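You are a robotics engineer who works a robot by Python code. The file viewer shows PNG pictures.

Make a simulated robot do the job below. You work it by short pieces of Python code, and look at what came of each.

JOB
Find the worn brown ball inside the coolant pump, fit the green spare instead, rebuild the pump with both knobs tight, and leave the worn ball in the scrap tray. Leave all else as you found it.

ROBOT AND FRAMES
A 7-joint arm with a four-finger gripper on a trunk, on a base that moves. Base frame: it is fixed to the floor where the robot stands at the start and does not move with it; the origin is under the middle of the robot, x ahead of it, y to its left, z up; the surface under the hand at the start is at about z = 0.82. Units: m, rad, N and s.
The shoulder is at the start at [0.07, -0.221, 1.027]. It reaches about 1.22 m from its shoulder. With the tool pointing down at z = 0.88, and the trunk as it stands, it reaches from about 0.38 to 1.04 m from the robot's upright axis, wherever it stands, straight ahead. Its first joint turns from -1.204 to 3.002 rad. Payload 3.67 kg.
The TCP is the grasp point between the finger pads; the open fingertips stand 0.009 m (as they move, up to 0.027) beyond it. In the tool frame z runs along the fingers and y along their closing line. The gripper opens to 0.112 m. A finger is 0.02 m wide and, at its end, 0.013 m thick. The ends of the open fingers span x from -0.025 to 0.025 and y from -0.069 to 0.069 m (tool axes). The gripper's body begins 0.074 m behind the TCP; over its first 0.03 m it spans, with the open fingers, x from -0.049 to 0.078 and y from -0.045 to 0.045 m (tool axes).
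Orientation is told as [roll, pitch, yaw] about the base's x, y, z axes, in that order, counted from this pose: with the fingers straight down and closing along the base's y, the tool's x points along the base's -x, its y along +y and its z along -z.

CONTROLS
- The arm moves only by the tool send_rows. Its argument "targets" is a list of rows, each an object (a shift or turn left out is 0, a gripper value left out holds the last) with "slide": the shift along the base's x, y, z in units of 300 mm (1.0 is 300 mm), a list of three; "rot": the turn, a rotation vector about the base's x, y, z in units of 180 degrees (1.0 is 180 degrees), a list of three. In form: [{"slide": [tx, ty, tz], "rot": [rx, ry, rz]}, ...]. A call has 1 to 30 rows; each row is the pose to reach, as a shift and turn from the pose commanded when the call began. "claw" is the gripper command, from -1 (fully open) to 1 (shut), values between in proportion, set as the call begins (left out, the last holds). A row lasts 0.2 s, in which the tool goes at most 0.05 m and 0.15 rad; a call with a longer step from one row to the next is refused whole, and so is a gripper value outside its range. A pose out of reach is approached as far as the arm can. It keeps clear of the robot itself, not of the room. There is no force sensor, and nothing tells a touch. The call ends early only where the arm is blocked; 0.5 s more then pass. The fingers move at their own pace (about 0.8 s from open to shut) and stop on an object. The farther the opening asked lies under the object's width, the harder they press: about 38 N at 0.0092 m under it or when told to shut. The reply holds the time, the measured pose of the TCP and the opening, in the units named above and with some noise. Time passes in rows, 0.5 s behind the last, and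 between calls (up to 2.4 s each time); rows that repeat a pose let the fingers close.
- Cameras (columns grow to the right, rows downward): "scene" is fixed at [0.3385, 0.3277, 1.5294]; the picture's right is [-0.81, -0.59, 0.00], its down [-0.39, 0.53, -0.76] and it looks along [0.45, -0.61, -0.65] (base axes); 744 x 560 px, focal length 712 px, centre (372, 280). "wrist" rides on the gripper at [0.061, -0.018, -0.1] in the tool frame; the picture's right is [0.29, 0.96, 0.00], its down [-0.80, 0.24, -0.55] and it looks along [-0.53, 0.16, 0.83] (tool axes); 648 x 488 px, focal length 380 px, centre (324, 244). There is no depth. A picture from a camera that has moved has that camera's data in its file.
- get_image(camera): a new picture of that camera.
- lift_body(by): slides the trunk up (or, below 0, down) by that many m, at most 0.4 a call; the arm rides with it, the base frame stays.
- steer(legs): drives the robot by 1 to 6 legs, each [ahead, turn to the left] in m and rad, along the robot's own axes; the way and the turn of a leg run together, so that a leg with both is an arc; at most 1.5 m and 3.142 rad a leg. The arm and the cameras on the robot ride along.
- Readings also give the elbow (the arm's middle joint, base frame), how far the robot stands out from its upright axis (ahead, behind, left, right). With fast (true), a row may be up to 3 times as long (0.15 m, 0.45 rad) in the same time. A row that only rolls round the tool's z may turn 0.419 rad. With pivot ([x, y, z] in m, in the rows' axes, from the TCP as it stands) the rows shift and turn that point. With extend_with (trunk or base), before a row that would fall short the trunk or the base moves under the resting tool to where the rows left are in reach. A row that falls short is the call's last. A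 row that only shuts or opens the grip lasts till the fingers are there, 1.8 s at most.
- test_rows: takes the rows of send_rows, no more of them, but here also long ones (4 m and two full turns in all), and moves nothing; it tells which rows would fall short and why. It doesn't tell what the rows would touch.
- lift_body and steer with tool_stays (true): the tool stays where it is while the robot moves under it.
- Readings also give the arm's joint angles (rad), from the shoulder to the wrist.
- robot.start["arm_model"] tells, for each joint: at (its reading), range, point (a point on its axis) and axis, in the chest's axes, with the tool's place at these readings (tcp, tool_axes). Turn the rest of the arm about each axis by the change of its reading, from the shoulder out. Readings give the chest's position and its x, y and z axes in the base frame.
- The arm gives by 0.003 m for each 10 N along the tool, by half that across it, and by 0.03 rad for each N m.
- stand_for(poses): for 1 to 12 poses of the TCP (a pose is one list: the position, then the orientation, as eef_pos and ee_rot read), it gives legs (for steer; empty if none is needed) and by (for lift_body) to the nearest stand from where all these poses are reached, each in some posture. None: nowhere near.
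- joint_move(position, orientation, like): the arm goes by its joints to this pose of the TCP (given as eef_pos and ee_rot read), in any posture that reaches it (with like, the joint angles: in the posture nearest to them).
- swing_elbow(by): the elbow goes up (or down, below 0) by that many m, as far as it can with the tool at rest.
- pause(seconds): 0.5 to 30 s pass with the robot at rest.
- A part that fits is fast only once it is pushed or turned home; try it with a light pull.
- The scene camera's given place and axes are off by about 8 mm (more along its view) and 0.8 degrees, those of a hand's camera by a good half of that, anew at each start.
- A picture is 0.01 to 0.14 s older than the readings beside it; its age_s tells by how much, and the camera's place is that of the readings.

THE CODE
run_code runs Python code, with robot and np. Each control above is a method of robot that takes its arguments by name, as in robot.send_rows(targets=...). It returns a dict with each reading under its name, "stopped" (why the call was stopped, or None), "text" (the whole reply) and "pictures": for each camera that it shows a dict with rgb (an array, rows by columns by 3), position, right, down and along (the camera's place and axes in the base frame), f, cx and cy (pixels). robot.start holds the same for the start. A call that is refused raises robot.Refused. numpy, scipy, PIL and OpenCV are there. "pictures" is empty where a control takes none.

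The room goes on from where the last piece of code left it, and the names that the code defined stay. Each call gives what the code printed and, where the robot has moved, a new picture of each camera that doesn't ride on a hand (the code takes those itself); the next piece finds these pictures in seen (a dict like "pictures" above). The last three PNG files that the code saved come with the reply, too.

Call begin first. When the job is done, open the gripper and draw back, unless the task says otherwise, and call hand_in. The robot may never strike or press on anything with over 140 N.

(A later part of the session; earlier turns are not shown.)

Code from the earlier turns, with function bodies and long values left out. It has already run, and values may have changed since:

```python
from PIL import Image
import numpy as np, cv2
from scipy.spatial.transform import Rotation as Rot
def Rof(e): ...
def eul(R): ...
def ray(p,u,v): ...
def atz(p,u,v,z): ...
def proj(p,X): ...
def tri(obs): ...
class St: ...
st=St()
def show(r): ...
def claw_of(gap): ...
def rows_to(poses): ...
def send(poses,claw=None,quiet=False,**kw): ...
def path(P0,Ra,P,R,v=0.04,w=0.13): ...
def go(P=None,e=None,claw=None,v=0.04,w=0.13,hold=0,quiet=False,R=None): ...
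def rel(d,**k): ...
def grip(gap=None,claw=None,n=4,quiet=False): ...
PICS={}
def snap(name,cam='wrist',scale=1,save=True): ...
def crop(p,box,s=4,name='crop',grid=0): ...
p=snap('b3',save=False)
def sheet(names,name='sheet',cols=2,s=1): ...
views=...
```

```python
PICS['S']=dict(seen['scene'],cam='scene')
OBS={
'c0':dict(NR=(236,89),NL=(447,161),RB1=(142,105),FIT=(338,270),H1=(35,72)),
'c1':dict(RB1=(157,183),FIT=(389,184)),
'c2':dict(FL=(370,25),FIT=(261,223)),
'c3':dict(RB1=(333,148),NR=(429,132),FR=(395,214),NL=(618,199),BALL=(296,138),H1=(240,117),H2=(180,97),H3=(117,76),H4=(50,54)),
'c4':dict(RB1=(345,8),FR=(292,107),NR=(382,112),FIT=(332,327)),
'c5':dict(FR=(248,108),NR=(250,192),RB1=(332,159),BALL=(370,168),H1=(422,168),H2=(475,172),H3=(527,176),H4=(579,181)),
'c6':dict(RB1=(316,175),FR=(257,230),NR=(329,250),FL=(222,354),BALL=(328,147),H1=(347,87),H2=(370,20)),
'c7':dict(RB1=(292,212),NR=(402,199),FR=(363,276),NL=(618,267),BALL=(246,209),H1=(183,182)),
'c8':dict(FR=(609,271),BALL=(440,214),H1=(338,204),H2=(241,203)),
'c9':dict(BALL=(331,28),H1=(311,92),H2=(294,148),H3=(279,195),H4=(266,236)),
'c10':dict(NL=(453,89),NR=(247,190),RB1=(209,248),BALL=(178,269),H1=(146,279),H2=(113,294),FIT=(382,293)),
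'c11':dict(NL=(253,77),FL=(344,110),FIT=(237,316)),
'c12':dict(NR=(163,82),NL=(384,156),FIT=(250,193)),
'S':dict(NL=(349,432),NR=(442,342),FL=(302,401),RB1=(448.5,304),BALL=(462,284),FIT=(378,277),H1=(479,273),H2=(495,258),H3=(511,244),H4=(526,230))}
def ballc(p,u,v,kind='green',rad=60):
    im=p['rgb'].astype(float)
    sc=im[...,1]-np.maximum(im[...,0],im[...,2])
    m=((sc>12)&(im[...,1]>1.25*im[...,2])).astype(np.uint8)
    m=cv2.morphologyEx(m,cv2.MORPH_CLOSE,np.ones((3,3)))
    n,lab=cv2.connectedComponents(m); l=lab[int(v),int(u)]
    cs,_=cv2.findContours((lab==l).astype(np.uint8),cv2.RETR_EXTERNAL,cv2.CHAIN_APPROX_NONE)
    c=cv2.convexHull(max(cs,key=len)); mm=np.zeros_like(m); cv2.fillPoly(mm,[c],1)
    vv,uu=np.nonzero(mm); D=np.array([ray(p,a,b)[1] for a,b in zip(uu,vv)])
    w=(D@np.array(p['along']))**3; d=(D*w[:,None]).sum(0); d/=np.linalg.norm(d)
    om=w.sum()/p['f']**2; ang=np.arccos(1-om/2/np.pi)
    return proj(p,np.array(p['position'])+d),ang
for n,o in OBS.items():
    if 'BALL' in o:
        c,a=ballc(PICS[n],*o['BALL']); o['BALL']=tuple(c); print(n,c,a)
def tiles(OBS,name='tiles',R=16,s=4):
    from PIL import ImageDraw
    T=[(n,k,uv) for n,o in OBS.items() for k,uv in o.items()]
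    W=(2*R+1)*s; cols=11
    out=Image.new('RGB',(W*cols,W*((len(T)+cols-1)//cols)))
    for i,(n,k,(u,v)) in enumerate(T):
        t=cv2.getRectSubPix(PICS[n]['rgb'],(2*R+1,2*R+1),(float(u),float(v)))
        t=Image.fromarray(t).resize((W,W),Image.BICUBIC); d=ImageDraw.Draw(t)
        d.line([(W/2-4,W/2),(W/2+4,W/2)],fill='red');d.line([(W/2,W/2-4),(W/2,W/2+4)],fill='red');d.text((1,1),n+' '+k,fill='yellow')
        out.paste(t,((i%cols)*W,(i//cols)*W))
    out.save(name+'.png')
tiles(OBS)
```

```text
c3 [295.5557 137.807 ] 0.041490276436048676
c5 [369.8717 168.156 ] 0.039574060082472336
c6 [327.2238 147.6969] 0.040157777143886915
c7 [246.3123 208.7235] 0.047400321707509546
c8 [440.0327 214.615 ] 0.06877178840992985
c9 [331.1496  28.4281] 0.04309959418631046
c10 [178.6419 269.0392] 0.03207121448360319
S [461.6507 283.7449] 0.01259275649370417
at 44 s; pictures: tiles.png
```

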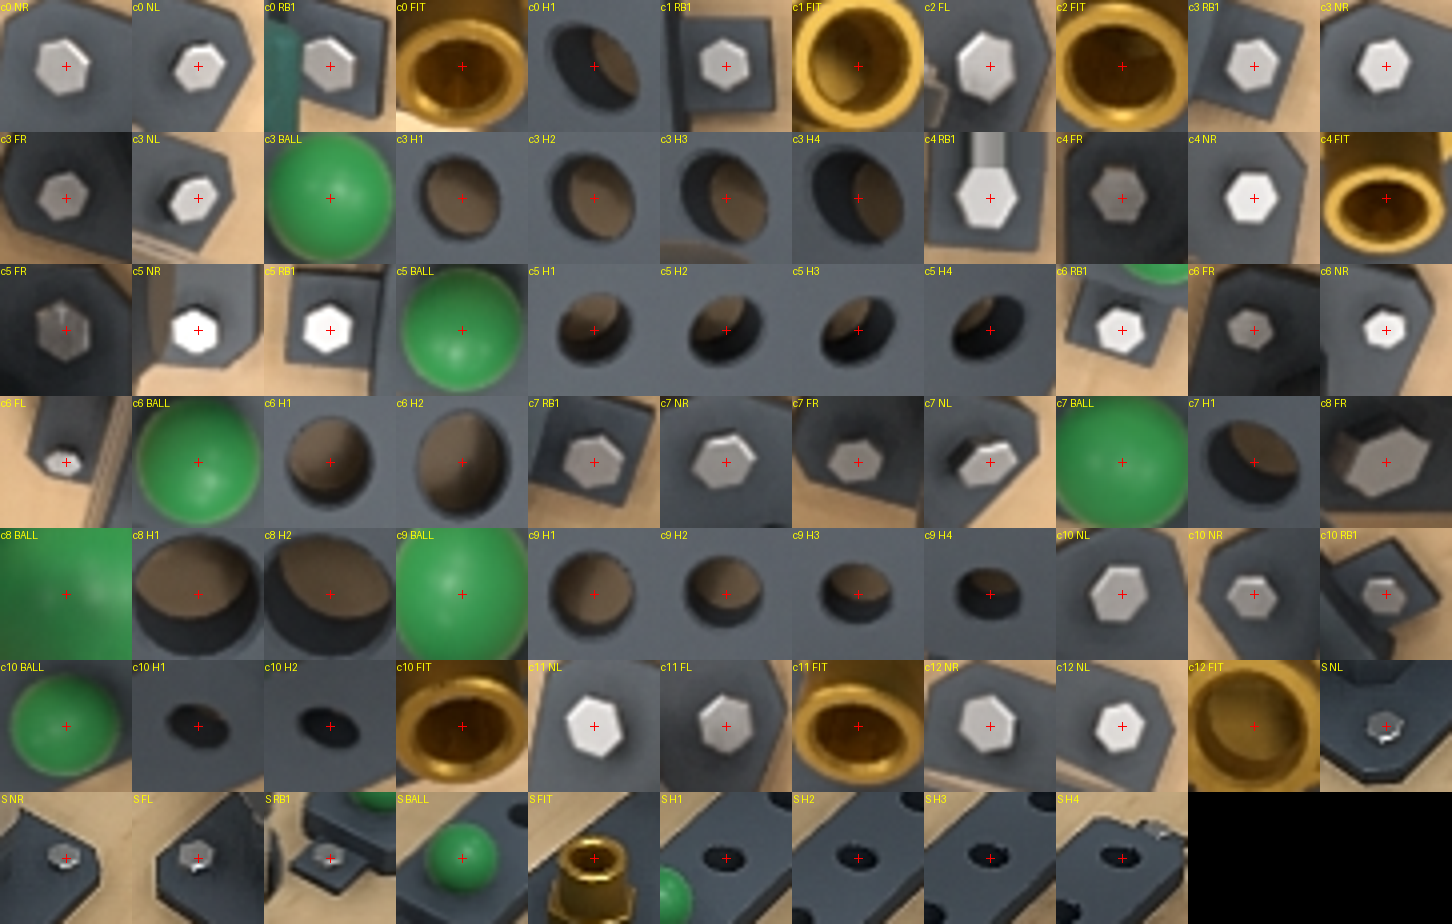

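```python
from scipy.optimize import least_squares
adj={('c0','FIT'):(.5,1.8),('c1','FIT'):(0,-.7),('c2','FIT'):(0,.3),('c4','FIT'):(-.5,3.3),('c10','FIT'):(0,.7),('c11','FIT'):(-1,1.5),('c12','FIT'):(-.7,0),
('c0','NR'):(-.9,.4),('c0','NL'):(.4,.4),('c0','RB1'):(-.6,0),('c1','RB1'):(-.4,-.3),('c2','FL'):(-.7,0),('c3','RB1'):(-.3,-.2),('c3','NR'):(-.4,-.3),('c3','FR'):(-.5,-.5),('c3','NL'):(-.6,0),('c4','RB1'):(-.7,0),('c4','FR'):(-.7,-.5),('c4','NR'):(-.6,0),('c5','FR'):(-.6,1),('c5','NR'):(-.7,.3),('c5','RB1'):(-.7,-.4),('c6','FR'):(-1,-.3),('c6','FL'):(-.8,.2),('c7','FR'):(-.7,-.4),('c7','NR'):(-.6,0),('c7','NL'):(-.4,.6),('c10','NL'):(-.7,.3),('c10','NR'):(-.5,.8),('c10','RB1'):(-.3,.5),('c12','NR'):(-.5,0),('c12','NL'):(-.5,.3),('S','NR'):(-.6,-.7),('S','FL'):(-.6,-.8),('S','RB1'):(-.5,-.8),('S','NL'):(-.3,-.3),('S','H1'):(-.6,0),('S','H2'):(-.3,-.2),('S','H3'):(-.3,-.5),('S','H4'):(-.4,-.3)}
for (n,k),d in adj.items(): OBS[n][k]=tuple(np.array(OBS[n][k])+d)
def camR(p): 
    M=np.array([p['right'],p['down'],p['along']]).T; U,_,V=np.linalg.svd(M); return U@V
def fixcam(p,x,extra=None):
    Rc=camR(p); pos=np.array(p['position'])+Rc@x[:3]; Rn=Rc@Rot.from_rotvec(x[3:6]).as_matrix()
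    if extra is not None: pos=pos+extra[:3]; Rn=Rot.from_rotvec(extra[3:]).as_matrix()@Rn
    q=dict(p); q.update(position=pos,right=Rn[:,0],down=Rn[:,1],along=Rn[:,2]); q['cx']=p['cx']-.5; q['cy']=p['cy']-.5; return q
def BA(OBS,sp=0.0004,sr=0.0015,verbose=True):
    names=sorted({k for o in OBS.values() for k in o}); wn=[n for n in OBS if PICS[n]['cam']=='wrist']
    X0=[tri([(PICS[n],*o[k]) for n,o in OBS.items() if k in o])[0] for k in names]
    def unpack(x): return x[:6],x[6:12],x[12:12+3*len(names)].reshape(-1,3),x[12+3*len(names):].reshape(-1,6)
    def f(x):
        hw,hs,X,E=unpack(x); res=[]
        for n,o in OBS.items():
            q=fixcam(PICS[n],hw,E[wn.index(n)]) if n in wn else fixcam(PICS[n],hs)
            for k,uv in o.items(): res+=list((proj(q,X[names.index(k)])-uv)/0.4)
        return np.r_[res,hw[:3]/0.005,hw[3:]/0.008,hs[:3]/0.008,hs[3:]/0.014,(E/np.array([sp]*3+[sr]*3)).ravel()]
    x0=np.r_[np.zeros(12),np.ravel(X0),np.zeros(6*len(wn))]
    s=least_squares(f,x0,x_scale=0.001,loss='soft_l1',f_scale=2)
    hw,hs,X,E=unpack(s.x); C=np.linalg.inv(s.jac.T@s.jac); sd=np.sqrt(np.diag(C))
    nobs=2*sum(len(o) for o in OBS.values())
    if verbose:
        print('hw',hw,sd[:6]);print('hs',hs,sd[6:12]); print('rms px',np.sqrt(np.mean(f(s.x)[:nobs]**2))*.4)
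        for i,k in enumerate(names): print(k,X[i],sd[12+3*i:15+3*i])
        print(E*1000)
    return hw,hs,dict(zip(names,X))
HW,HS,PT=BA(OBS)
def C(n):
    p=PICS[n] if isinstance(n,str) else n
    return fixcam(p,HW if p.get('cam','scene')=='wrist' else HS)
for n in ['c3','c5','c8']:
    q=C(n); print('ball dia',2*np.sin(ballc(PICS[n],*OBS[n]['BALL'])[1])*np.linalg.norm(PT['BALL']-q['position']))
```

```text
hw [ 0.0057  0.0013 -0.0028 -0.0019 -0.0003  0.0025] [0.0004 0.0009 0.0014 0.0017 0.0013 0.0015]
hs [ 0.0023 -0.0062  0.0206  0.0074  0.0094 -0.0181] [0.0025 0.0029 0.0029 0.003  0.0026 0.003 ]
rms px 0.20209172598235609
BALL [ 0.6977 -0.4075  0.8452] [0.0003 0.0003 0.0016]
FIT [ 0.705  -0.2036  0.9907] [0.0003 0.0003 0.0015]
FL [ 0.7469 -0.1078  0.8338] [0.0005 0.0005 0.0017]
FR [ 0.7395 -0.3035  0.8344] [0.0003 0.0003 0.0016]
H1 [ 0.6956 -0.4554  0.8343] [0.0003 0.0003 0.0016]
H2 [ 0.6941 -0.5035  0.8339] [0.0004 0.0004 0.0016]
H3 [ 0.6921 -0.5516  0.8335] [0.0005 0.0006 0.0018]
H4 [ 0.6902 -0.5994  0.8344] [0.0005 0.0008 0.0019]
NL [ 0.671  -0.1047  0.834 ] [0.0005 0.0004 0.0016]
NR [ 0.6637 -0.3003  0.8334] [0.0003 0.0003 0.0015]
RB1 [ 0.6989 -0.3745  0.8305] [0.0003 0.0003 0.0016]
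[[-0.0568 -0.1779 -0.1011  0.7599  1.4109  0.3361]
 [-0.7742 -0.1177 -0.001  -0.5935  0.8007  1.6221]
 [-0.1416  0.346  -0.2069  1.0031 -0.3211 -0.6656]
 [ 0.2261 -0.1147 -0.1491 -0.5562 -0.9523 -1.888 ]
 [-0.4272 -0.0938 -0.1828 -0.4254  0.0882  1.7149]
 [-0.0107  0.0297  0.3783  0.0237  0.7099  0.4335]
 [-0.0288  0.2015 -0.0627  0.5619  0.0064 -1.2228]
 [-0.3217  0.0105 -0.0617  0.0994  1.083   0.0346]
 [ 0.2798 -0.0967 -0.0027 -0.5872 -0.5654 -0.4987]
 [ 0.0252  0.032   0.095  -0.2074 -0.064   0.0396]
 [ 0.1866 -0.1538  0.2393 -0.4649 -0.5358 -0.1865]
 [ 0.232   0.0664 -0.2111  0.3839  0.0729  1.2328]
 [ 0.7333  0.1242  0.3255  0.5039 -0.9945 -0.4993]]
ball dia 0.026562542720734102
ball dia 0.026457234923160676
ball dia 0.026133570464057114
at 44 s; pictures: none, as the robot has not moved
```

```python
PC=np.array([0.7052,-0.2040,0]); PY=-0.0377
RP=Rot.from_euler('z',PY).as_matrix()
def pw(a,b,z): return PC+RP@np.array([a,b,z])
def wp(X): return RP.T@(np.array(X)-PC)
from PIL import ImageDraw
def ortho(n,O,ax1,ax2,w,h,res=0.0002,grid=0.01,lab=(0,0)):
    q=C(n); W=int(w/res);H=int(h/res)
    a=(np.arange(W)-W/2+.5)*res; b=-(np.arange(H)-H/2+.5)*res
    A,B=np.meshgrid(a,b); X=np.array(O)+A[...,None]*np.array(ax1)+B[...,None]*np.array(ax2)
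    d=X-q['position']; z=d@q['along']; u=q['cx']+q['f']*(d@q['right'])/z; v=q['cy']+q['f']*(d@q['down'])/z
    im=Image.fromarray(cv2.remap(q['rgb'],u.astype(np.float32),v.astype(np.float32),cv2.INTER_CUBIC))
    if grid:
        dr=ImageDraw.Draw(im,'RGBA')
        for k in range(int(np.ceil((lab[0]-w/2)/grid)),int(np.floor((lab[0]+w/2)/grid))+1):
            x=W/2+(k*grid-lab[0])/res-.5; dr.line([(x,0),(x,H)],fill=(255,0,0,70)); dr.text((x+2,0),str(round(k*grid*1000)),fill='cyan')
        for k in range(int(np.ceil((lab[1]-h/2)/grid)),int(np.floor((lab[1]+h/2)/grid))+1):
            y=H/2-(k*grid-lab[1])/res-.5; dr.line([(0,y),(W,y)],fill=(255,0,0,70)); dr.text((0,y+1),str(round(k*grid*1000)),fill='cyan')
    return im
def topv(n,a,b,z,w=0.08,h=0.08,**k): # pump frame: right = +a, up = +b
    return ortho(n,pw(a,b,z),RP[:,0],RP[:,1],w,h,lab=(a,b),**k)
def frontv(n,a,b,z,w=0.08,h=0.08,**k): # plane a=const, right = +b, up = z
    return ortho(n,pw(a,b,z),RP[:,1],[0,0,1],w,h,lab=(b,z),**k)
def sidev(n,a,b,z,w=0.08,h=0.08,**k):
    return ortho(n,pw(a,b,z),RP[:,0],[0,0,1],w,h,lab=(a,z),**k)
def cat(ims,name,cols=3):
    w=max(i.width for i in ims);h=max(i.height for i in ims)
    o=Image.new('RGB',(w*min(cols,len(ims)),h*((len(ims)+cols-1)//cols)))
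    for k,i in enumerate(ims): o.paste(i,((k%cols)*w,(k//cols)*h))
    o.save(name+'.png')
for nm,ob in dict(KL=[('c2',300,80),('c11',264,218),('c12',397,244),('S',335,301),('c1',529,179)],KR=[('c1',250,182),('c4',343,247),('c0',198,251),('c10',266,352),('S',417,236),('c2',229,338)]).items():
    X,res=tri([(C(n),u,v) for n,u,v in ob]); print(nm,X,wp(X),res)
print(robot.test_rows(targets=rows_to([(np.array([0.60,-0.18,1.06]),Rof([0,0,0])),(np.array([0.62,-0.16,1.0]),Rof([0,-0.8,-0.3]))]))['text'])
```

```text
KL [ 0.7073 -0.1277  1.0038] [-0.0008  0.0763  1.0038] [[0.1, -0.5], [-0.0, 5.9], [1.7, 0.6], [-0.1, 2.1], [0.0, 0.3]]
KR [ 0.7024 -0.279   1.005 ] [ 0.     -0.0751  1.005 ] [[0.1, -0.5], [1.5, -2.4], [1.4, 0.8], [-0.2, 3.8], [-0.3, 0.8], [-0.5, -0.8]]
every row is in reach
at 44 s; pictures: scene
```

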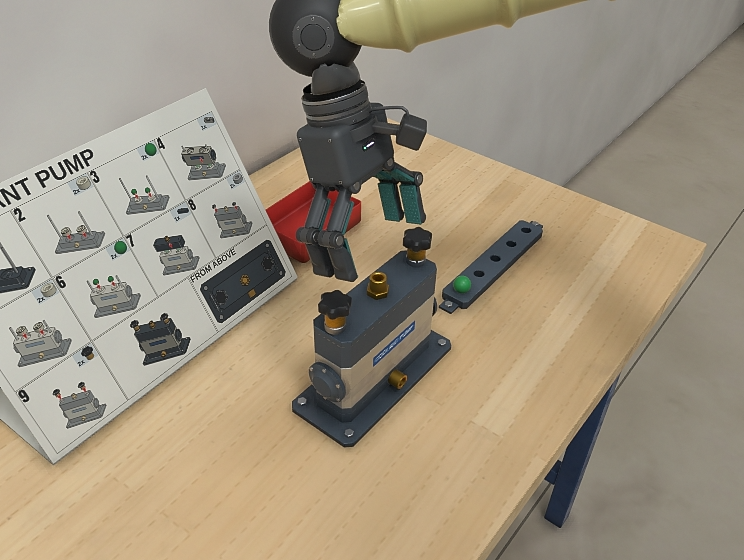

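```python
go([0.60,-0.16,1.06],[0,0,0],quiet=True)
go([0.635,-0.135,0.98],[0,-0.8,-0.038],hold=2); snap('f1',scale=2)
go([0.63,-0.275,0.98],[0,-0.8,-0.038],hold=2); snap('f2',scale=2)
cat([frontv('f1',0,0.075,0.975,0.08,0.09,res=0.00015),frontv('f2',0,-0.075,0.975,0.08,0.09,res=0.00015)],'o1')
```

```text
t 48.3 pos [0.6368, -0.1338, 0.9793] rot [-0.002, -0.797, -0.036] gap 0.1123 stop None q [2.71, 0.496, 0.574, 2.402, -2.021, -0.833, 1.955]
t 49.8 pos [0.631, -0.2744, 0.9775] rot [0.0, -0.8, -0.039] gap 0.1123 stop None q [2.885, 0.756, 0.284, 2.431, -2.091, -0.744, 1.689]
at 50 s; pictures: scene, f1.png, f2.png, o1.png
```

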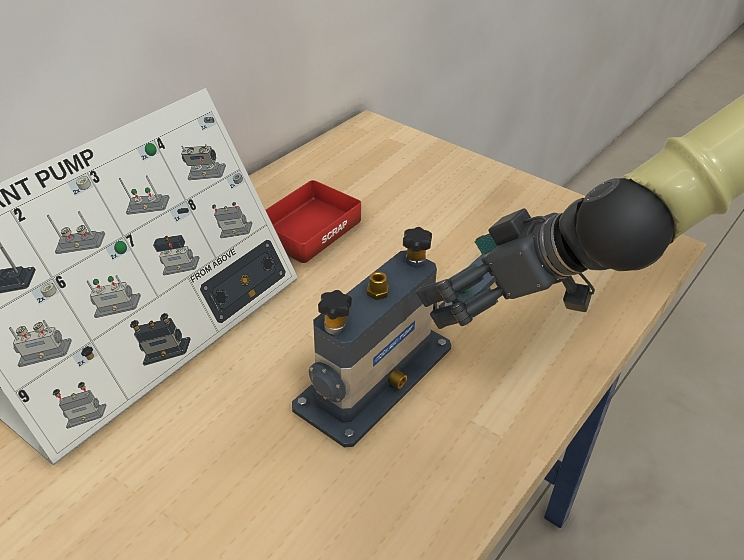

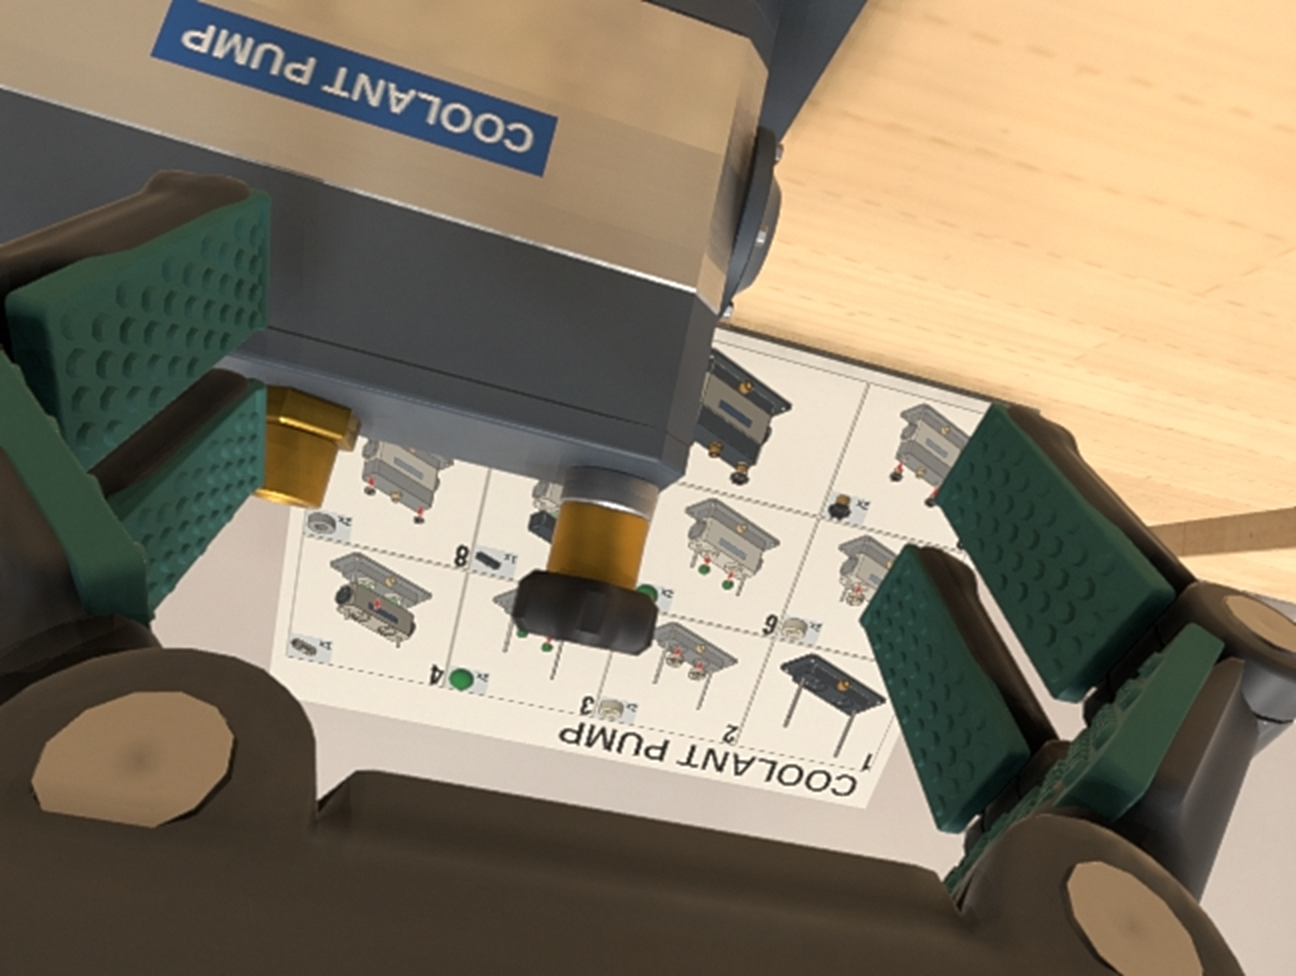

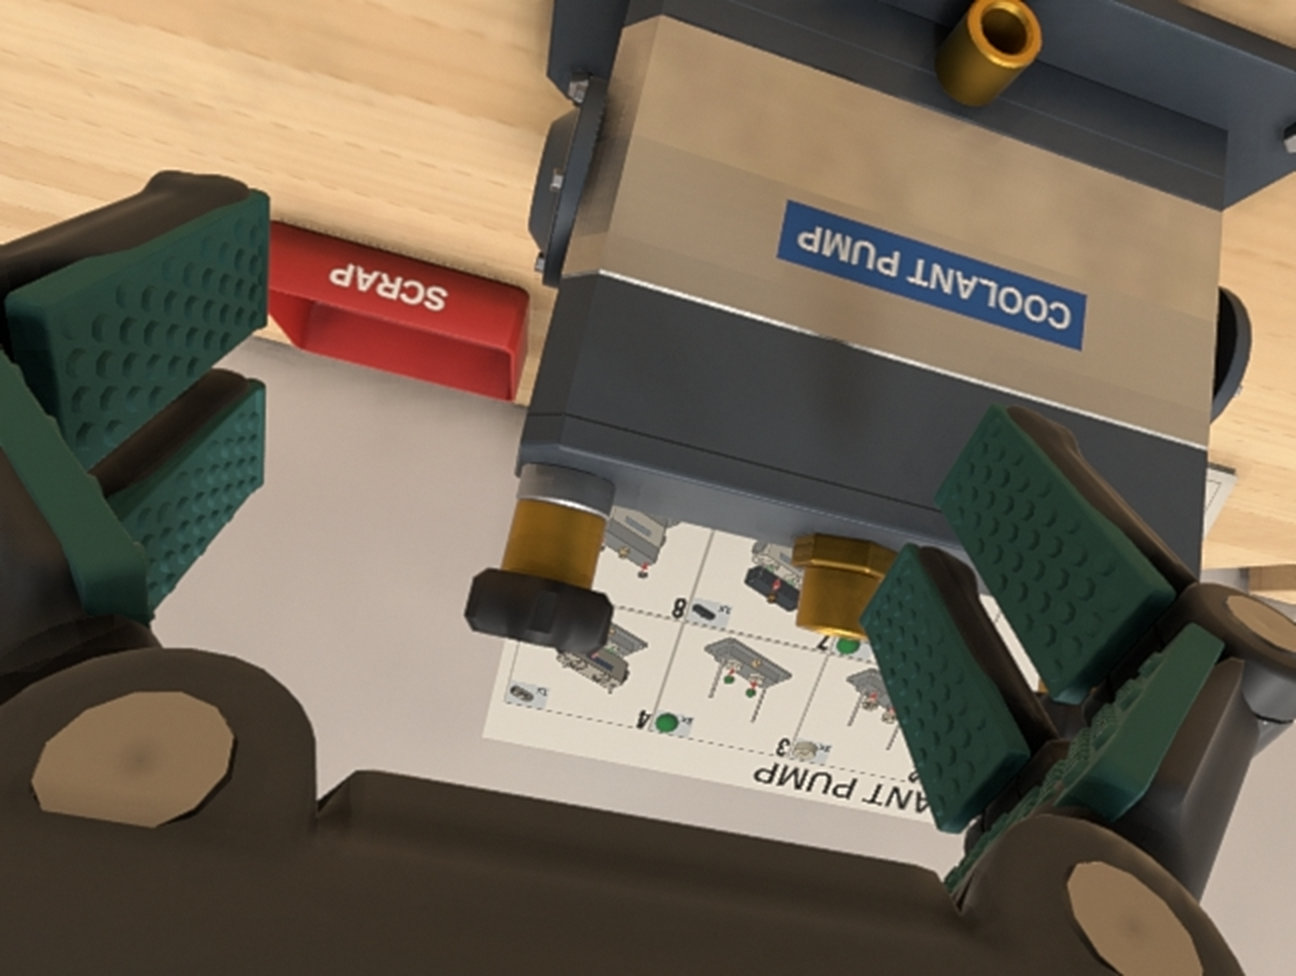

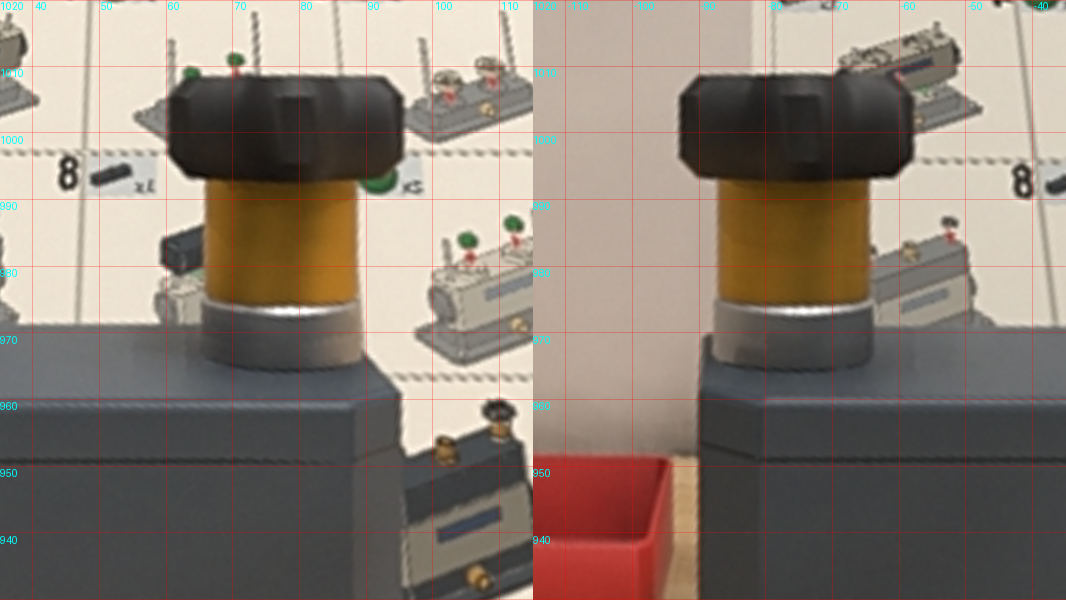

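```python
cat([topv(n,0,0.076,1.007,0.06,0.06,res=0.00015) for n in ['c2','c11','c12']]+[topv(n,0,-0.076,1.007,0.06,0.06,res=0.00015) for n in ['c1','c4','c5']],'o1')
cat([topv(n,0,0,0.967,0.08,0.22,res=0.00025) for n in ['c1','c2','c4','c12']],'o2',cols=4)
frontv('f2',-0.026,0,0.91,0.24,0.2,res=0.00025).save('o3.png')
```

```text
at 50 s; pictures: o1.png, o2.png, o3.png
```

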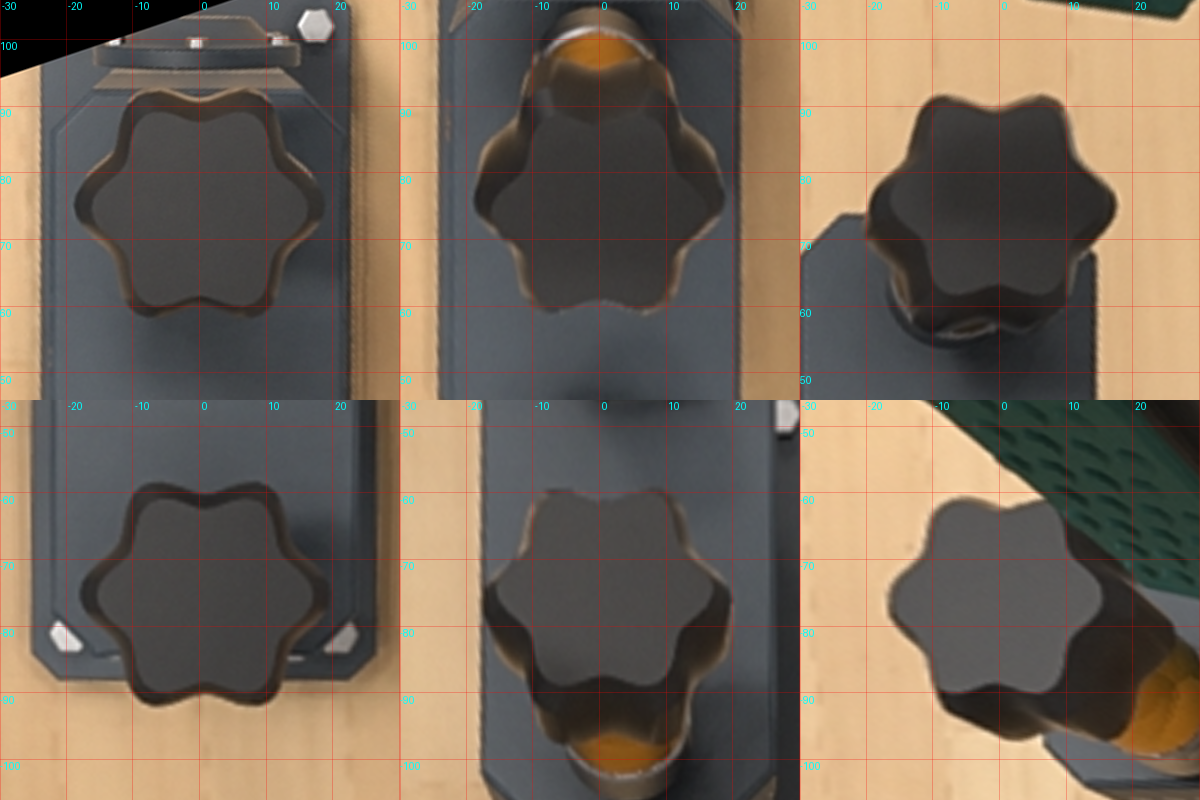

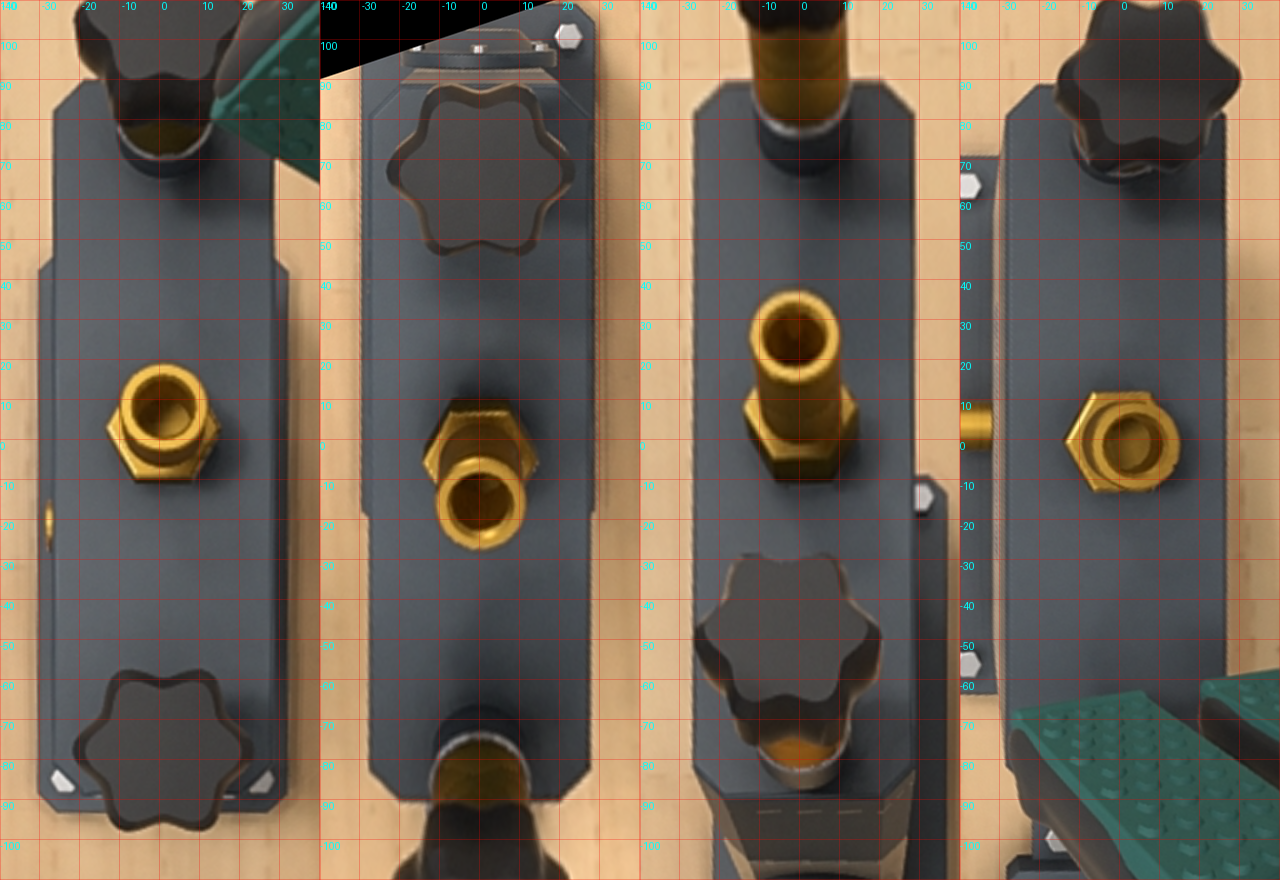

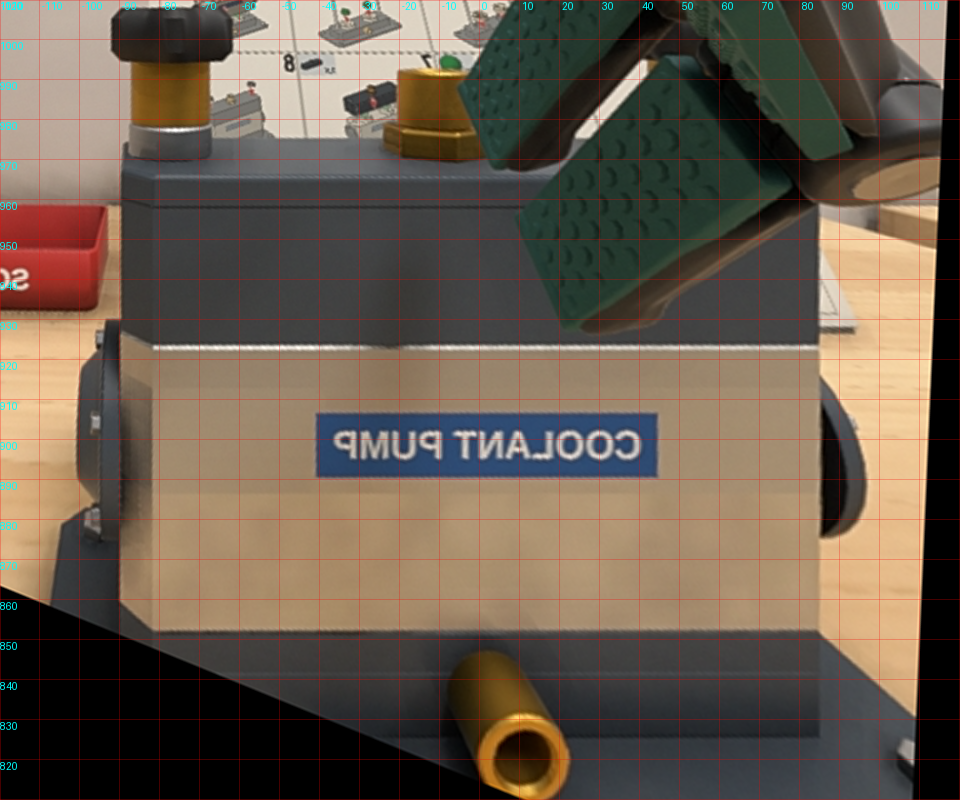

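```python
go([0.58,-0.2,1.06],[0,-0.4,-0.038],quiet=True)
go([0.58,-0.05,1.06],[0,0,0],hold=1)
FG={}
for i,g in enumerate([0.112,0.08,0.056,0.034,0.022,0.0]):
    r=grip(g,n=5); FG[i]=r['finger_gap']; snap(f'g{i}',save=False); snap(f'gs{i}',cam='scene',save=False)
sheet([f'g{i}' for i in range(6)],'s1')
c=proj(C('gs0'),st.p); print(c)
cat([crop(f'gs{i}',(int(c[0])-80,int(c[1])-70,int(c[0])+80,int(c[1])+60),3,'tmp') for i in range(6)],'s2')
import os; os.remove('tmp.png')
```

```text
t 52.6 pos [0.5779, -0.0469, 1.059] rot [-0.001, -0.002, -0.002] gap 0.1123 stop None q [2.573, 0.503, 0.929, 2.023, -0.796, -1.243, 1.096]
t 53.6 pos [0.578, -0.0474, 1.0589] rot [-0.001, -0.004, -0.002] gap 0.1123 stop None q [2.573, 0.503, 0.927, 2.023, -0.796, -1.243, 1.096]
t 55.0 pos [0.5776, -0.0469, 1.0587] rot [-0.001, -0.004, -0.002] gap 0.08 stop None q [2.573, 0.503, 0.929, 2.023, -0.796, -1.243, 1.098]
t 56.4 pos [0.5774, -0.0476, 1.0597] rot [0.001, -0.004, -0.002] gap 0.0561 stop None q [2.573, 0.504, 0.927, 2.023, -0.796, -1.243, 1.096]
t 57.8 pos [0.577, -0.0471, 1.0595] rot [0.001, -0.002, -0.002] gap 0.034 stop None q [2.573, 0.503, 0.927, 2.025, -0.796, -1.241, 1.096]
t 59.2 pos [0.5773, -0.0476, 1.0597] rot [0.001, -0.002, -0.002] gap 0.0219 stop None q [2.573, 0.504, 0.927, 2.023, -0.796, -1.241, 1.094]
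t 60.6 pos [0.5769, -0.0472, 1.0595] rot [0.001, -0.002, -0.002] gap 0.0 stop None q [2.573, 0.504, 0.927, 2.025, -0.794, -1.241, 1.096]
[392.2072 362.8123]
at 61 s; pictures: scene, s1.png, s2.png
```

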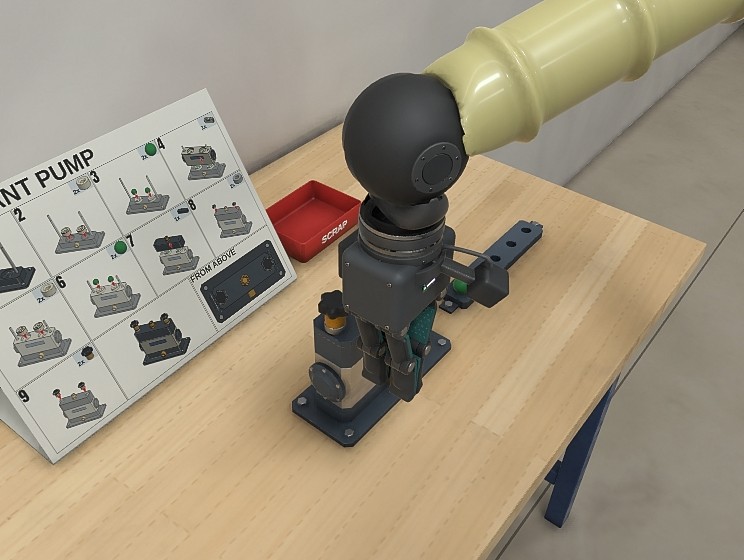

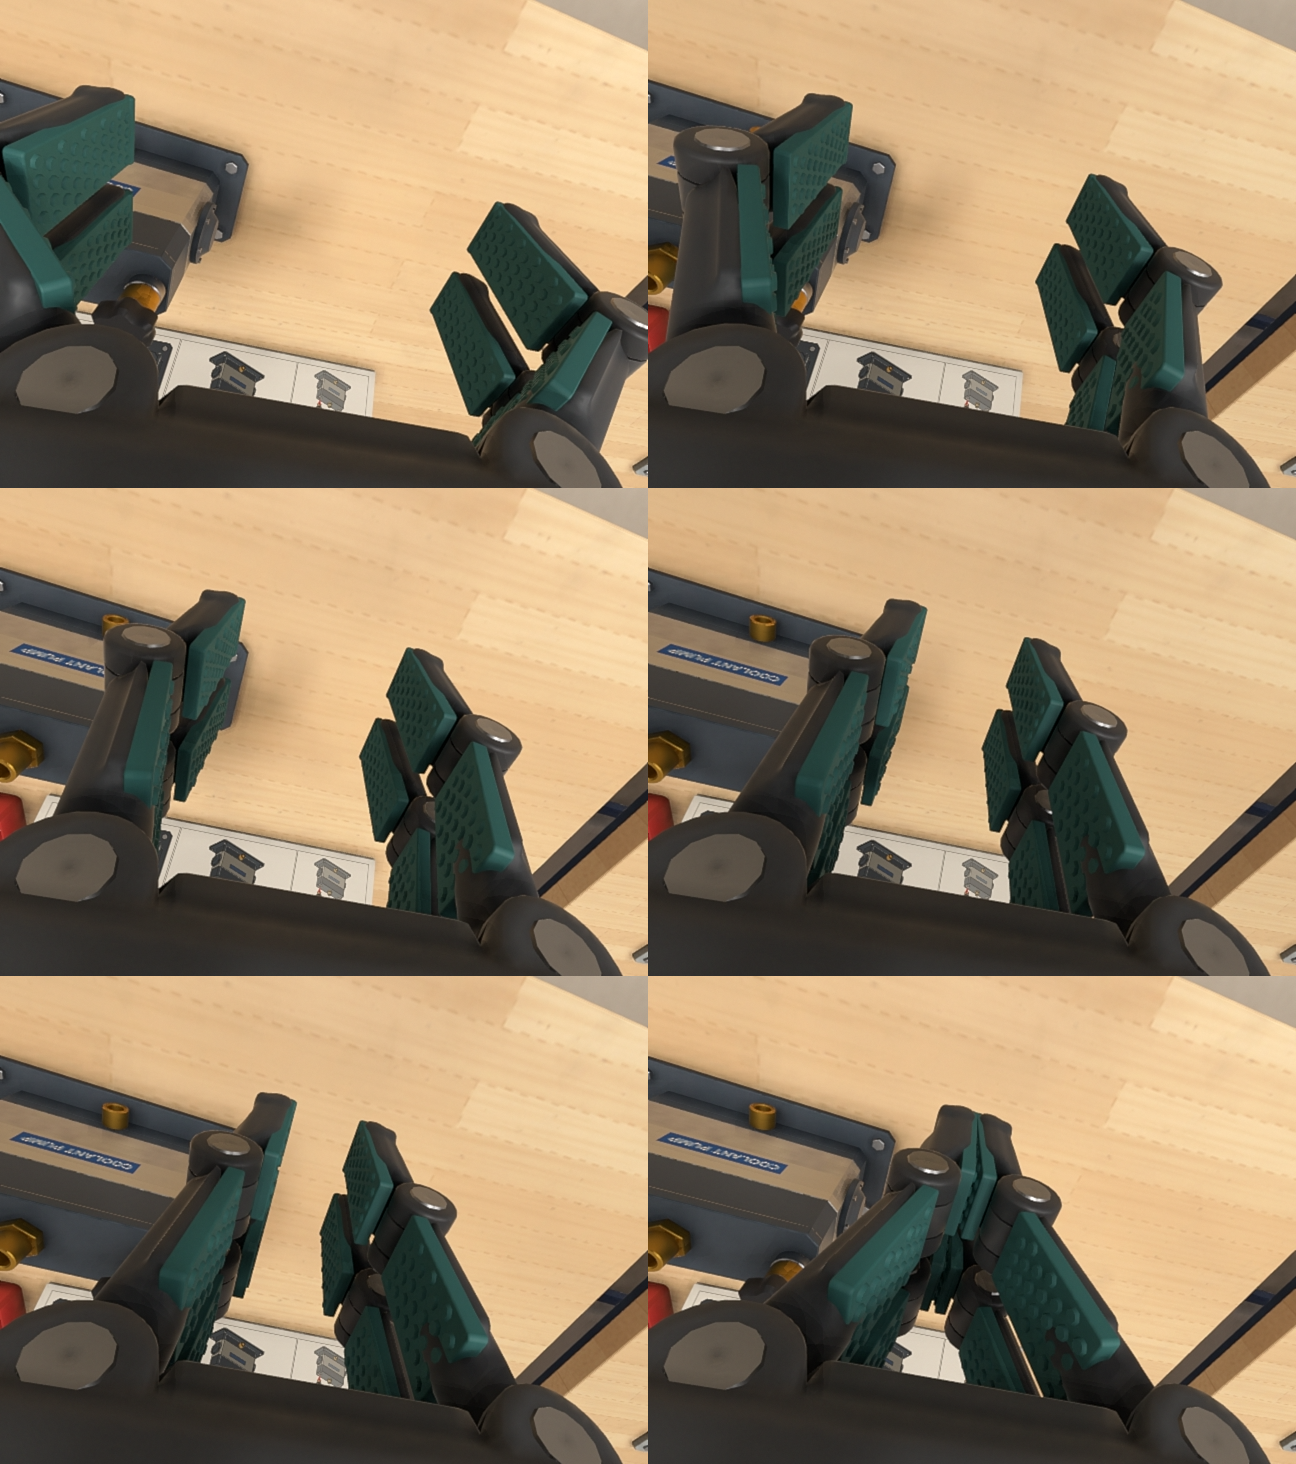

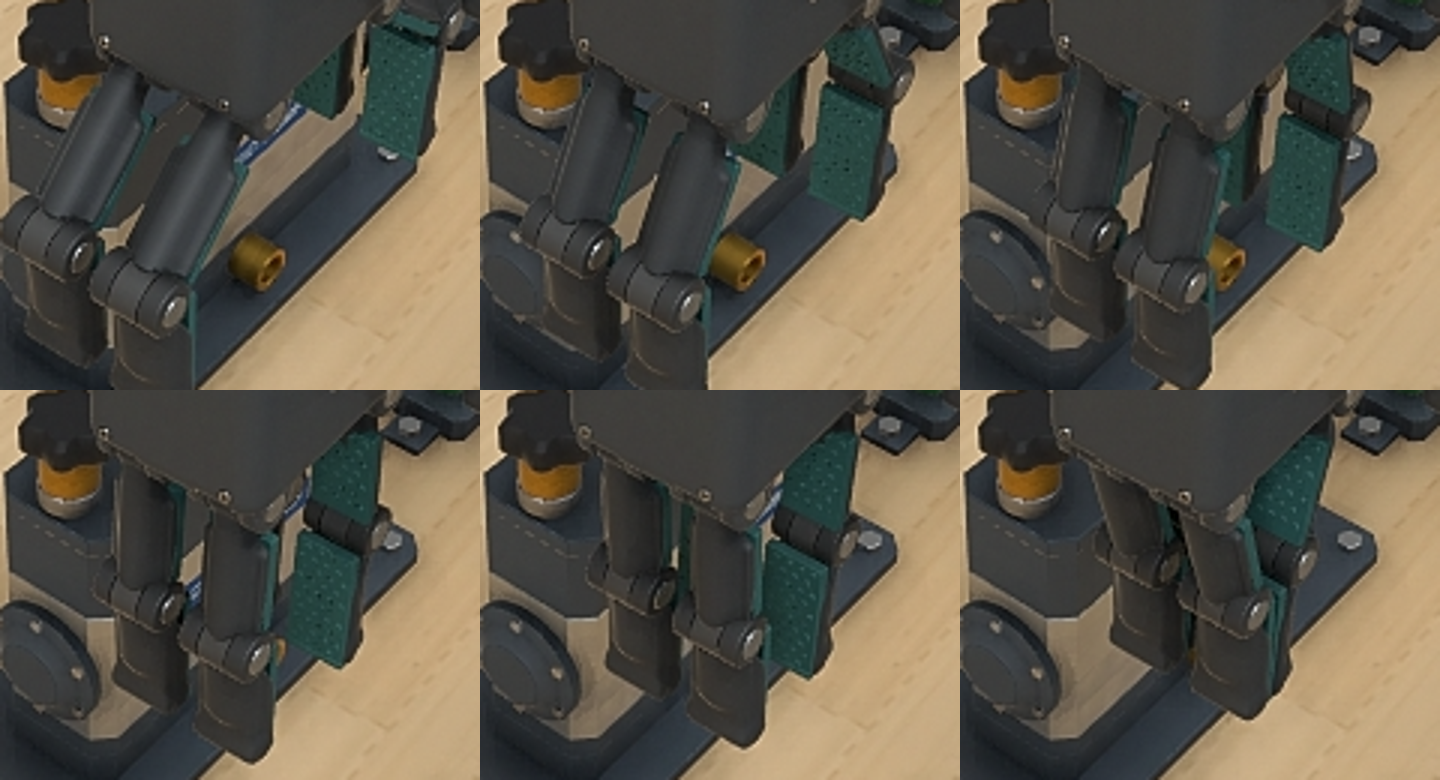

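```python
# nominal camera in tool frame from a picture with known pose
Ms=[];Ts=[]
for n in [f'c{i}' for i in range(13)]+[f'g{i}' for i in range(6)]:
    p=PICS[n]; Rt=Rof(p['e']); Ms.append(Rt.T@camR(p)); Ts.append(Rt.T@(np.array(p['position'])-p['tcp']))
Mc=Rot.from_matrix(np.array(Ms)).mean().as_matrix(); Tc=np.mean(Ts,0); print(Mc,Tc,np.std(Ts,0))
def toolcam(n):
    p=dict(PICS[n]); p.update(position=Tc,right=Mc[:,0],down=Mc[:,1],along=Mc[:,2]); return fixcam(p,HW)
TC=toolcam('g0')
def atplane(q,u,v,ax,val):
    o,d=ray(q,u,v); return o+d*(val-o[ax])/d[ax]
for i,(a,b) in enumerate([((497,203),(134,96)),((444,175),(204,103)),((409,161),(245,110)),((378,151),(279,119)),((362,146),(296,125)),((330,137),(330,137))]):
    print(FG[i],atplane(TC,*a,0,0.0245),atplane(TC,*b,0,0.0245))
for uv in [(497,203),(467,249),(455,272),(430,310),(575,309),(545,350)]: print(atplane(TC,*uv,1,0.056))
for uv in [(134,96),(134,162),(131,191),(131,242)]: print(atplane(TC,*uv,1,-0.056))
def meas(n=3):
    Ps=[];Rs=[]
    for k in range(n):
        p=robot.get_image(camera='wrist')['pictures']['wrist']; Rt=camR(p)@Mc.T; Rs.append(Rt); Ps.append(np.array(p['position'])-Rt@Tc)
    return np.mean(Ps,0),Rot.from_matrix(np.array(Rs)).mean().as_matrix()
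for k in range(4):
    P,R=meas(1); print(P,eul(R))
```

```text
[[ 0.2874 -0.7977 -0.5302]
 [ 0.9578  0.2393  0.1592]
 [-0.0001 -0.5536  0.8328]] [ 0.0606 -0.0193 -0.1   ] [0.0012 0.001  0.0008]
0.1123 [0.0245 0.0549 0.0041] [ 0.0245 -0.0569  0.0065]
0.08 [0.0245 0.0399 0.0162] [ 0.0245 -0.0408  0.018 ]
0.0561 [0.0245 0.0279 0.0202] [ 0.0245 -0.0289  0.023 ]
0.034 [0.0245 0.0167 0.0211] [ 0.0245 -0.0178  0.0241]
0.0219 [0.0245 0.011  0.0214] [ 0.0245 -0.0119  0.023 ]
0.0 [ 0.0245 -0.0002  0.021 ] [ 0.0245 -0.0002  0.021 ]
[0.0239 0.056  0.0059]
[0.0045 0.056  0.0067]
[-0.0052  0.056   0.0055]
[-0.0256  0.056   0.0064]
[ 0.0223  0.056  -0.0414]
[ 0.0101  0.056  -0.0428]
[ 0.0253 -0.056   0.0042]
[ 0.0054 -0.056   0.0051]
[-0.0037 -0.056   0.0033]
[-0.0238 -0.056   0.0041]
[ 0.5786 -0.047   1.0596] [ 0.0039 -0.0033 -0.0022]
[ 0.5786 -0.047   1.0596] [ 0.0039 -0.0033 -0.0022]
[ 0.5786 -0.047   1.0596] [ 0.0039 -0.0033 -0.0022]
[ 0.5786 -0.047   1.0596] [ 0.0039 -0.0033 -0.0022]
at 61 s; pictures: none, as the robot has not moved
```

```python
for n,T,M in zip([f'c{i}' for i in range(13)]+[f'g{i}' for i in range(6)],Ts,Ms): print(n,T,Rot.from_matrix(M@Mc.T).as_rotvec(),PICS[n]['position'],PICS[n]['age_s'])
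for k in range(6):
    r=robot.pause(seconds=0.5); p=robot.get_image(camera='wrist')['pictures']['wrist']
    print(r['time'],r['eef_pos'],r['ee_rot'],r['robot x, y, heading'],r['chest position'],p['position'],Rof(r['ee_rot']).T@(p['position']-np.array(r['eef_pos'])))
```

```text
c0 [ 0.0594 -0.0188 -0.1002] [-0.0003 -0.0007  0.0028] [ 0.5799 -0.2548  1.1602] 0.025
c1 [ 0.0621 -0.0186 -0.0993] [ 0.0006  0.0014 -0.0003] [ 0.7021 -0.2724  1.1966] 0.025
c2 [ 0.0602 -0.019  -0.0993] [ 0.0008 -0.0006  0.0002] [ 0.7027 -0.0993  1.16  ] 0.041
c3 [ 0.0622 -0.0186 -0.1003] [ 0.0008 -0.0001 -0.0017] [ 0.6588 -0.4188  1.1594] 0.024
c4 [ 0.0621 -0.0203 -0.0998] [-0.0011  0.0007  0.0018] [ 0.7212 -0.3844  1.1602] 0.024
c5 [ 0.0624 -0.0183 -0.0989] [ 0.0017 -0.0009  0.0008] [ 0.8235 -0.3565  1.1483] 0.04
c6 [ 0.062  -0.0195 -0.0983] [ 0.0014  0.0004 -0.0027] [ 0.7371 -0.5118  1.1498] 0.023
c7 [ 0.0602 -0.0182 -0.1006] [ 0.0014 -0.0016 -0.0011] [ 0.559  -0.3966  1.0812] 0.039
c8 [ 0.061  -0.0186 -0.1003] [-0.0007 -0.0005 -0.0028] [ 0.623  -0.4725  1.0064] 0.022
c9 [ 0.0608 -0.0183 -0.0994] [-0.003   0.0011  0.0014] [ 0.6806 -0.3888  1.1493] 0.022
c10 [ 0.0613 -0.0178 -0.1002] [0.0019 0.0004 0.0002] [ 0.5609 -0.1676  1.1514] 0.021
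c11 [ 0.06   -0.0195 -0.101 ] [-0.0001  0.0006  0.0008] [ 0.7031 -0.0362  1.1507] 0.021
c12 [ 0.0614 -0.0187 -0.0991] [ 0.0029 -0.0006 -0.0008] [ 0.6698 -0.1981  1.1742] 0.038
g0 [ 0.0597 -0.0209 -0.1013] [-0.0011  0.0009  0.0003] [ 0.5179 -0.0681  1.16  ] 0.036
g1 [ 0.0597 -0.0209 -0.1013] [-0.0014  0.001   0.0002] [ 0.5175 -0.0676  1.1598] 0.036
g2 [ 0.0591 -0.0206 -0.1006] [0.0001 0.0012 0.0003] [ 0.5179 -0.0682  1.16  ] 0.036
g3 [ 0.0594 -0.0207 -0.1004] [-0.0002 -0.0007  0.0003] [ 0.5174 -0.0678  1.1598] 0.036
g4 [ 0.0594 -0.0208 -0.1004] [-0.0006 -0.0006  0.0003] [ 0.5177 -0.0684  1.16  ] 0.036
g5 [ 0.0591 -0.0194 -0.1   ] [-0.0029 -0.0013  0.0002] [ 0.5176 -0.0666  1.1594] 0.036
61.1 [0.5769, -0.0472, 1.0595] [0.001, -0.002, -0.002] [0.0023, 0.0013, 0.002] [0.0, 0.0001, 1.0285] [ 0.5176 -0.0666  1.1594] [ 0.0591 -0.0194 -0.1   ]
61.6 [0.5769, -0.0472, 1.0595] [0.001, -0.002, -0.002] [0.0023, 0.0013, 0.002] [0.0, 0.0001, 1.0285] [ 0.5176 -0.0666  1.1594] [ 0.0591 -0.0194 -0.1   ]
62.1 [0.5769, -0.0472, 1.0595] [0.001, -0.002, -0.002] [0.0023, 0.0013, 0.002] [0.0, 0.0001, 1.0285] [ 0.5176 -0.0666  1.1594] [ 0.0591 -0.0194 -0.1   ]
62.6 [0.5769, -0.0472, 1.0595] [0.001, -0.002, -0.002] [0.0023, 0.0013, 0.002] [0.0, 0.0001, 1.0285] [ 0.5176 -0.0666  1.1594] [ 0.0591 -0.0194 -0.1   ]
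63.2 [0.5769, -0.0472, 1.0595] [0.001, -0.002, -0.002] [0.0023, 0.0013, 0.002] [0.0, 0.0001, 1.0285] [ 0.5176 -0.0666  1.1594] [ 0.0591 -0.0194 -0.1   ]
63.7 [0.5769, -0.0472, 1.0595] [0.001, -0.002, -0.002] [0.0023, 0.0013, 0.002] [0.0, 0.0001, 1.0285] [ 0.5176 -0.0666  1.1594] [ 0.0591 -0.0194 -0.1   ]
at 64 s; pictures: scene
```

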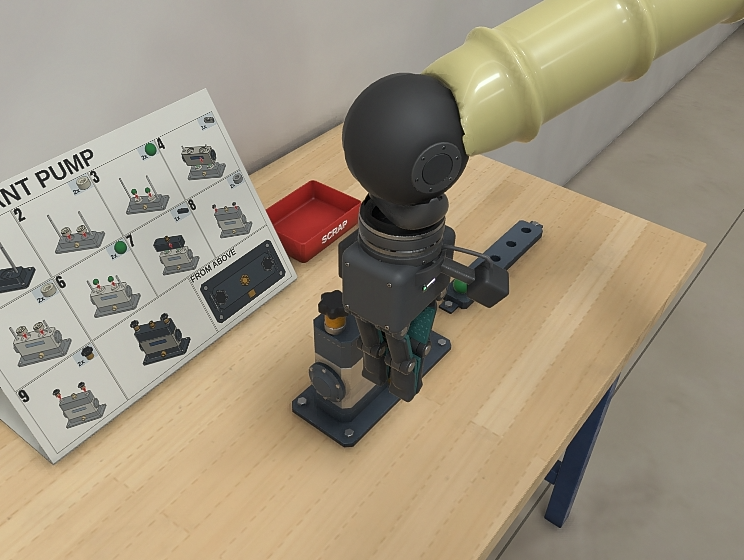

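```python
Tc=np.array([0.061,-0.0183,-0.1]); TC=toolcam('g0')
def meas():
    p=robot.get_image(camera='wrist')['pictures']['wrist']; Rt=camR(p)@Mc.T
    return np.array(p['position'])-Rt@Tc,Rt
def err(P=None,R=None):
    P=st.p if P is None else P; R=st.R if R is None else R
    Pm,Rm=meas(); return Pm-P,Rot.from_matrix(Rm@R.T).as_rotvec()
def pe(tag=''):
    a,b=err(); print(tag,'err mm',np.round(a*1000,1),'mrad',np.round(b*1000,1),'gap',st.last['finger_gap'],'q7',st.last['joint angles'][6]); return a,b
def fine(tol=0.0006,rtol=0.004,n=4,gain=0.8,verbose=True):
    P=st.p.copy();R=st.R.copy()
    for k in range(n+1):
        a,b=err()
        if (np.linalg.norm(a)<tol and np.linalg.norm(b)<rtol) or k==n: break
        st.p=P+a*gain; st.R=Rot.from_rotvec(b*gain).as_matrix()@R
        send([(P,R)]*2,quiet=True)
    if verbose: print('fine',k,np.round(a*1000,1),np.round(b*1000,1))
KL=pw(0,0.0755,0);KR=pw(0,-0.0755,0)
def at(P,z): return np.array([P[0],P[1],z])
D=np.pi/180
grip(0.062,n=1,quiet=True)
go(at(KL,1.07),[0,0,PY-120*D],hold=1); pe(); fine()
go(at(KL,1.045),hold=1); pe(); fine()
snap('k1',scale=2); topv('k1',0,0.0755,1.007,0.08,0.08,res=0.00015).save('o1.png')
```

```text
t 68.4 pos [0.7086, -0.1282, 1.0694] rot [-0.004, 0.0, -2.132] gap 0.0621 stop None q [2.721, 0.22, 0.401, 1.752, -0.391, -1.101, 2.615]
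 err mm [ 0.4  0.9 -0.4] mrad [ 1.4  3.9 -0.4] gap 0.0621 q7 2.615
fine 4 [ 0.2 -0.4 -0.3] [ 6.  -4.2  4.8]
t 71.7 pos [0.7081, -0.1305, 1.0431] rot [0.001, 0.006, -2.13] gap 0.0621 stop None q [2.705, 0.215, 0.382, 1.784, -0.396, -1.04, 2.609]
 err mm [ 0.2 -1.4 -1.5] mrad [ 4.6 -3.8  3.1] gap 0.0621 q7 2.609
fine 4 [-0.   0.2  0.4] [ 1.3 -3.7 -3.1]
at 74 s; pictures: scene, k1.png, o1.png
```

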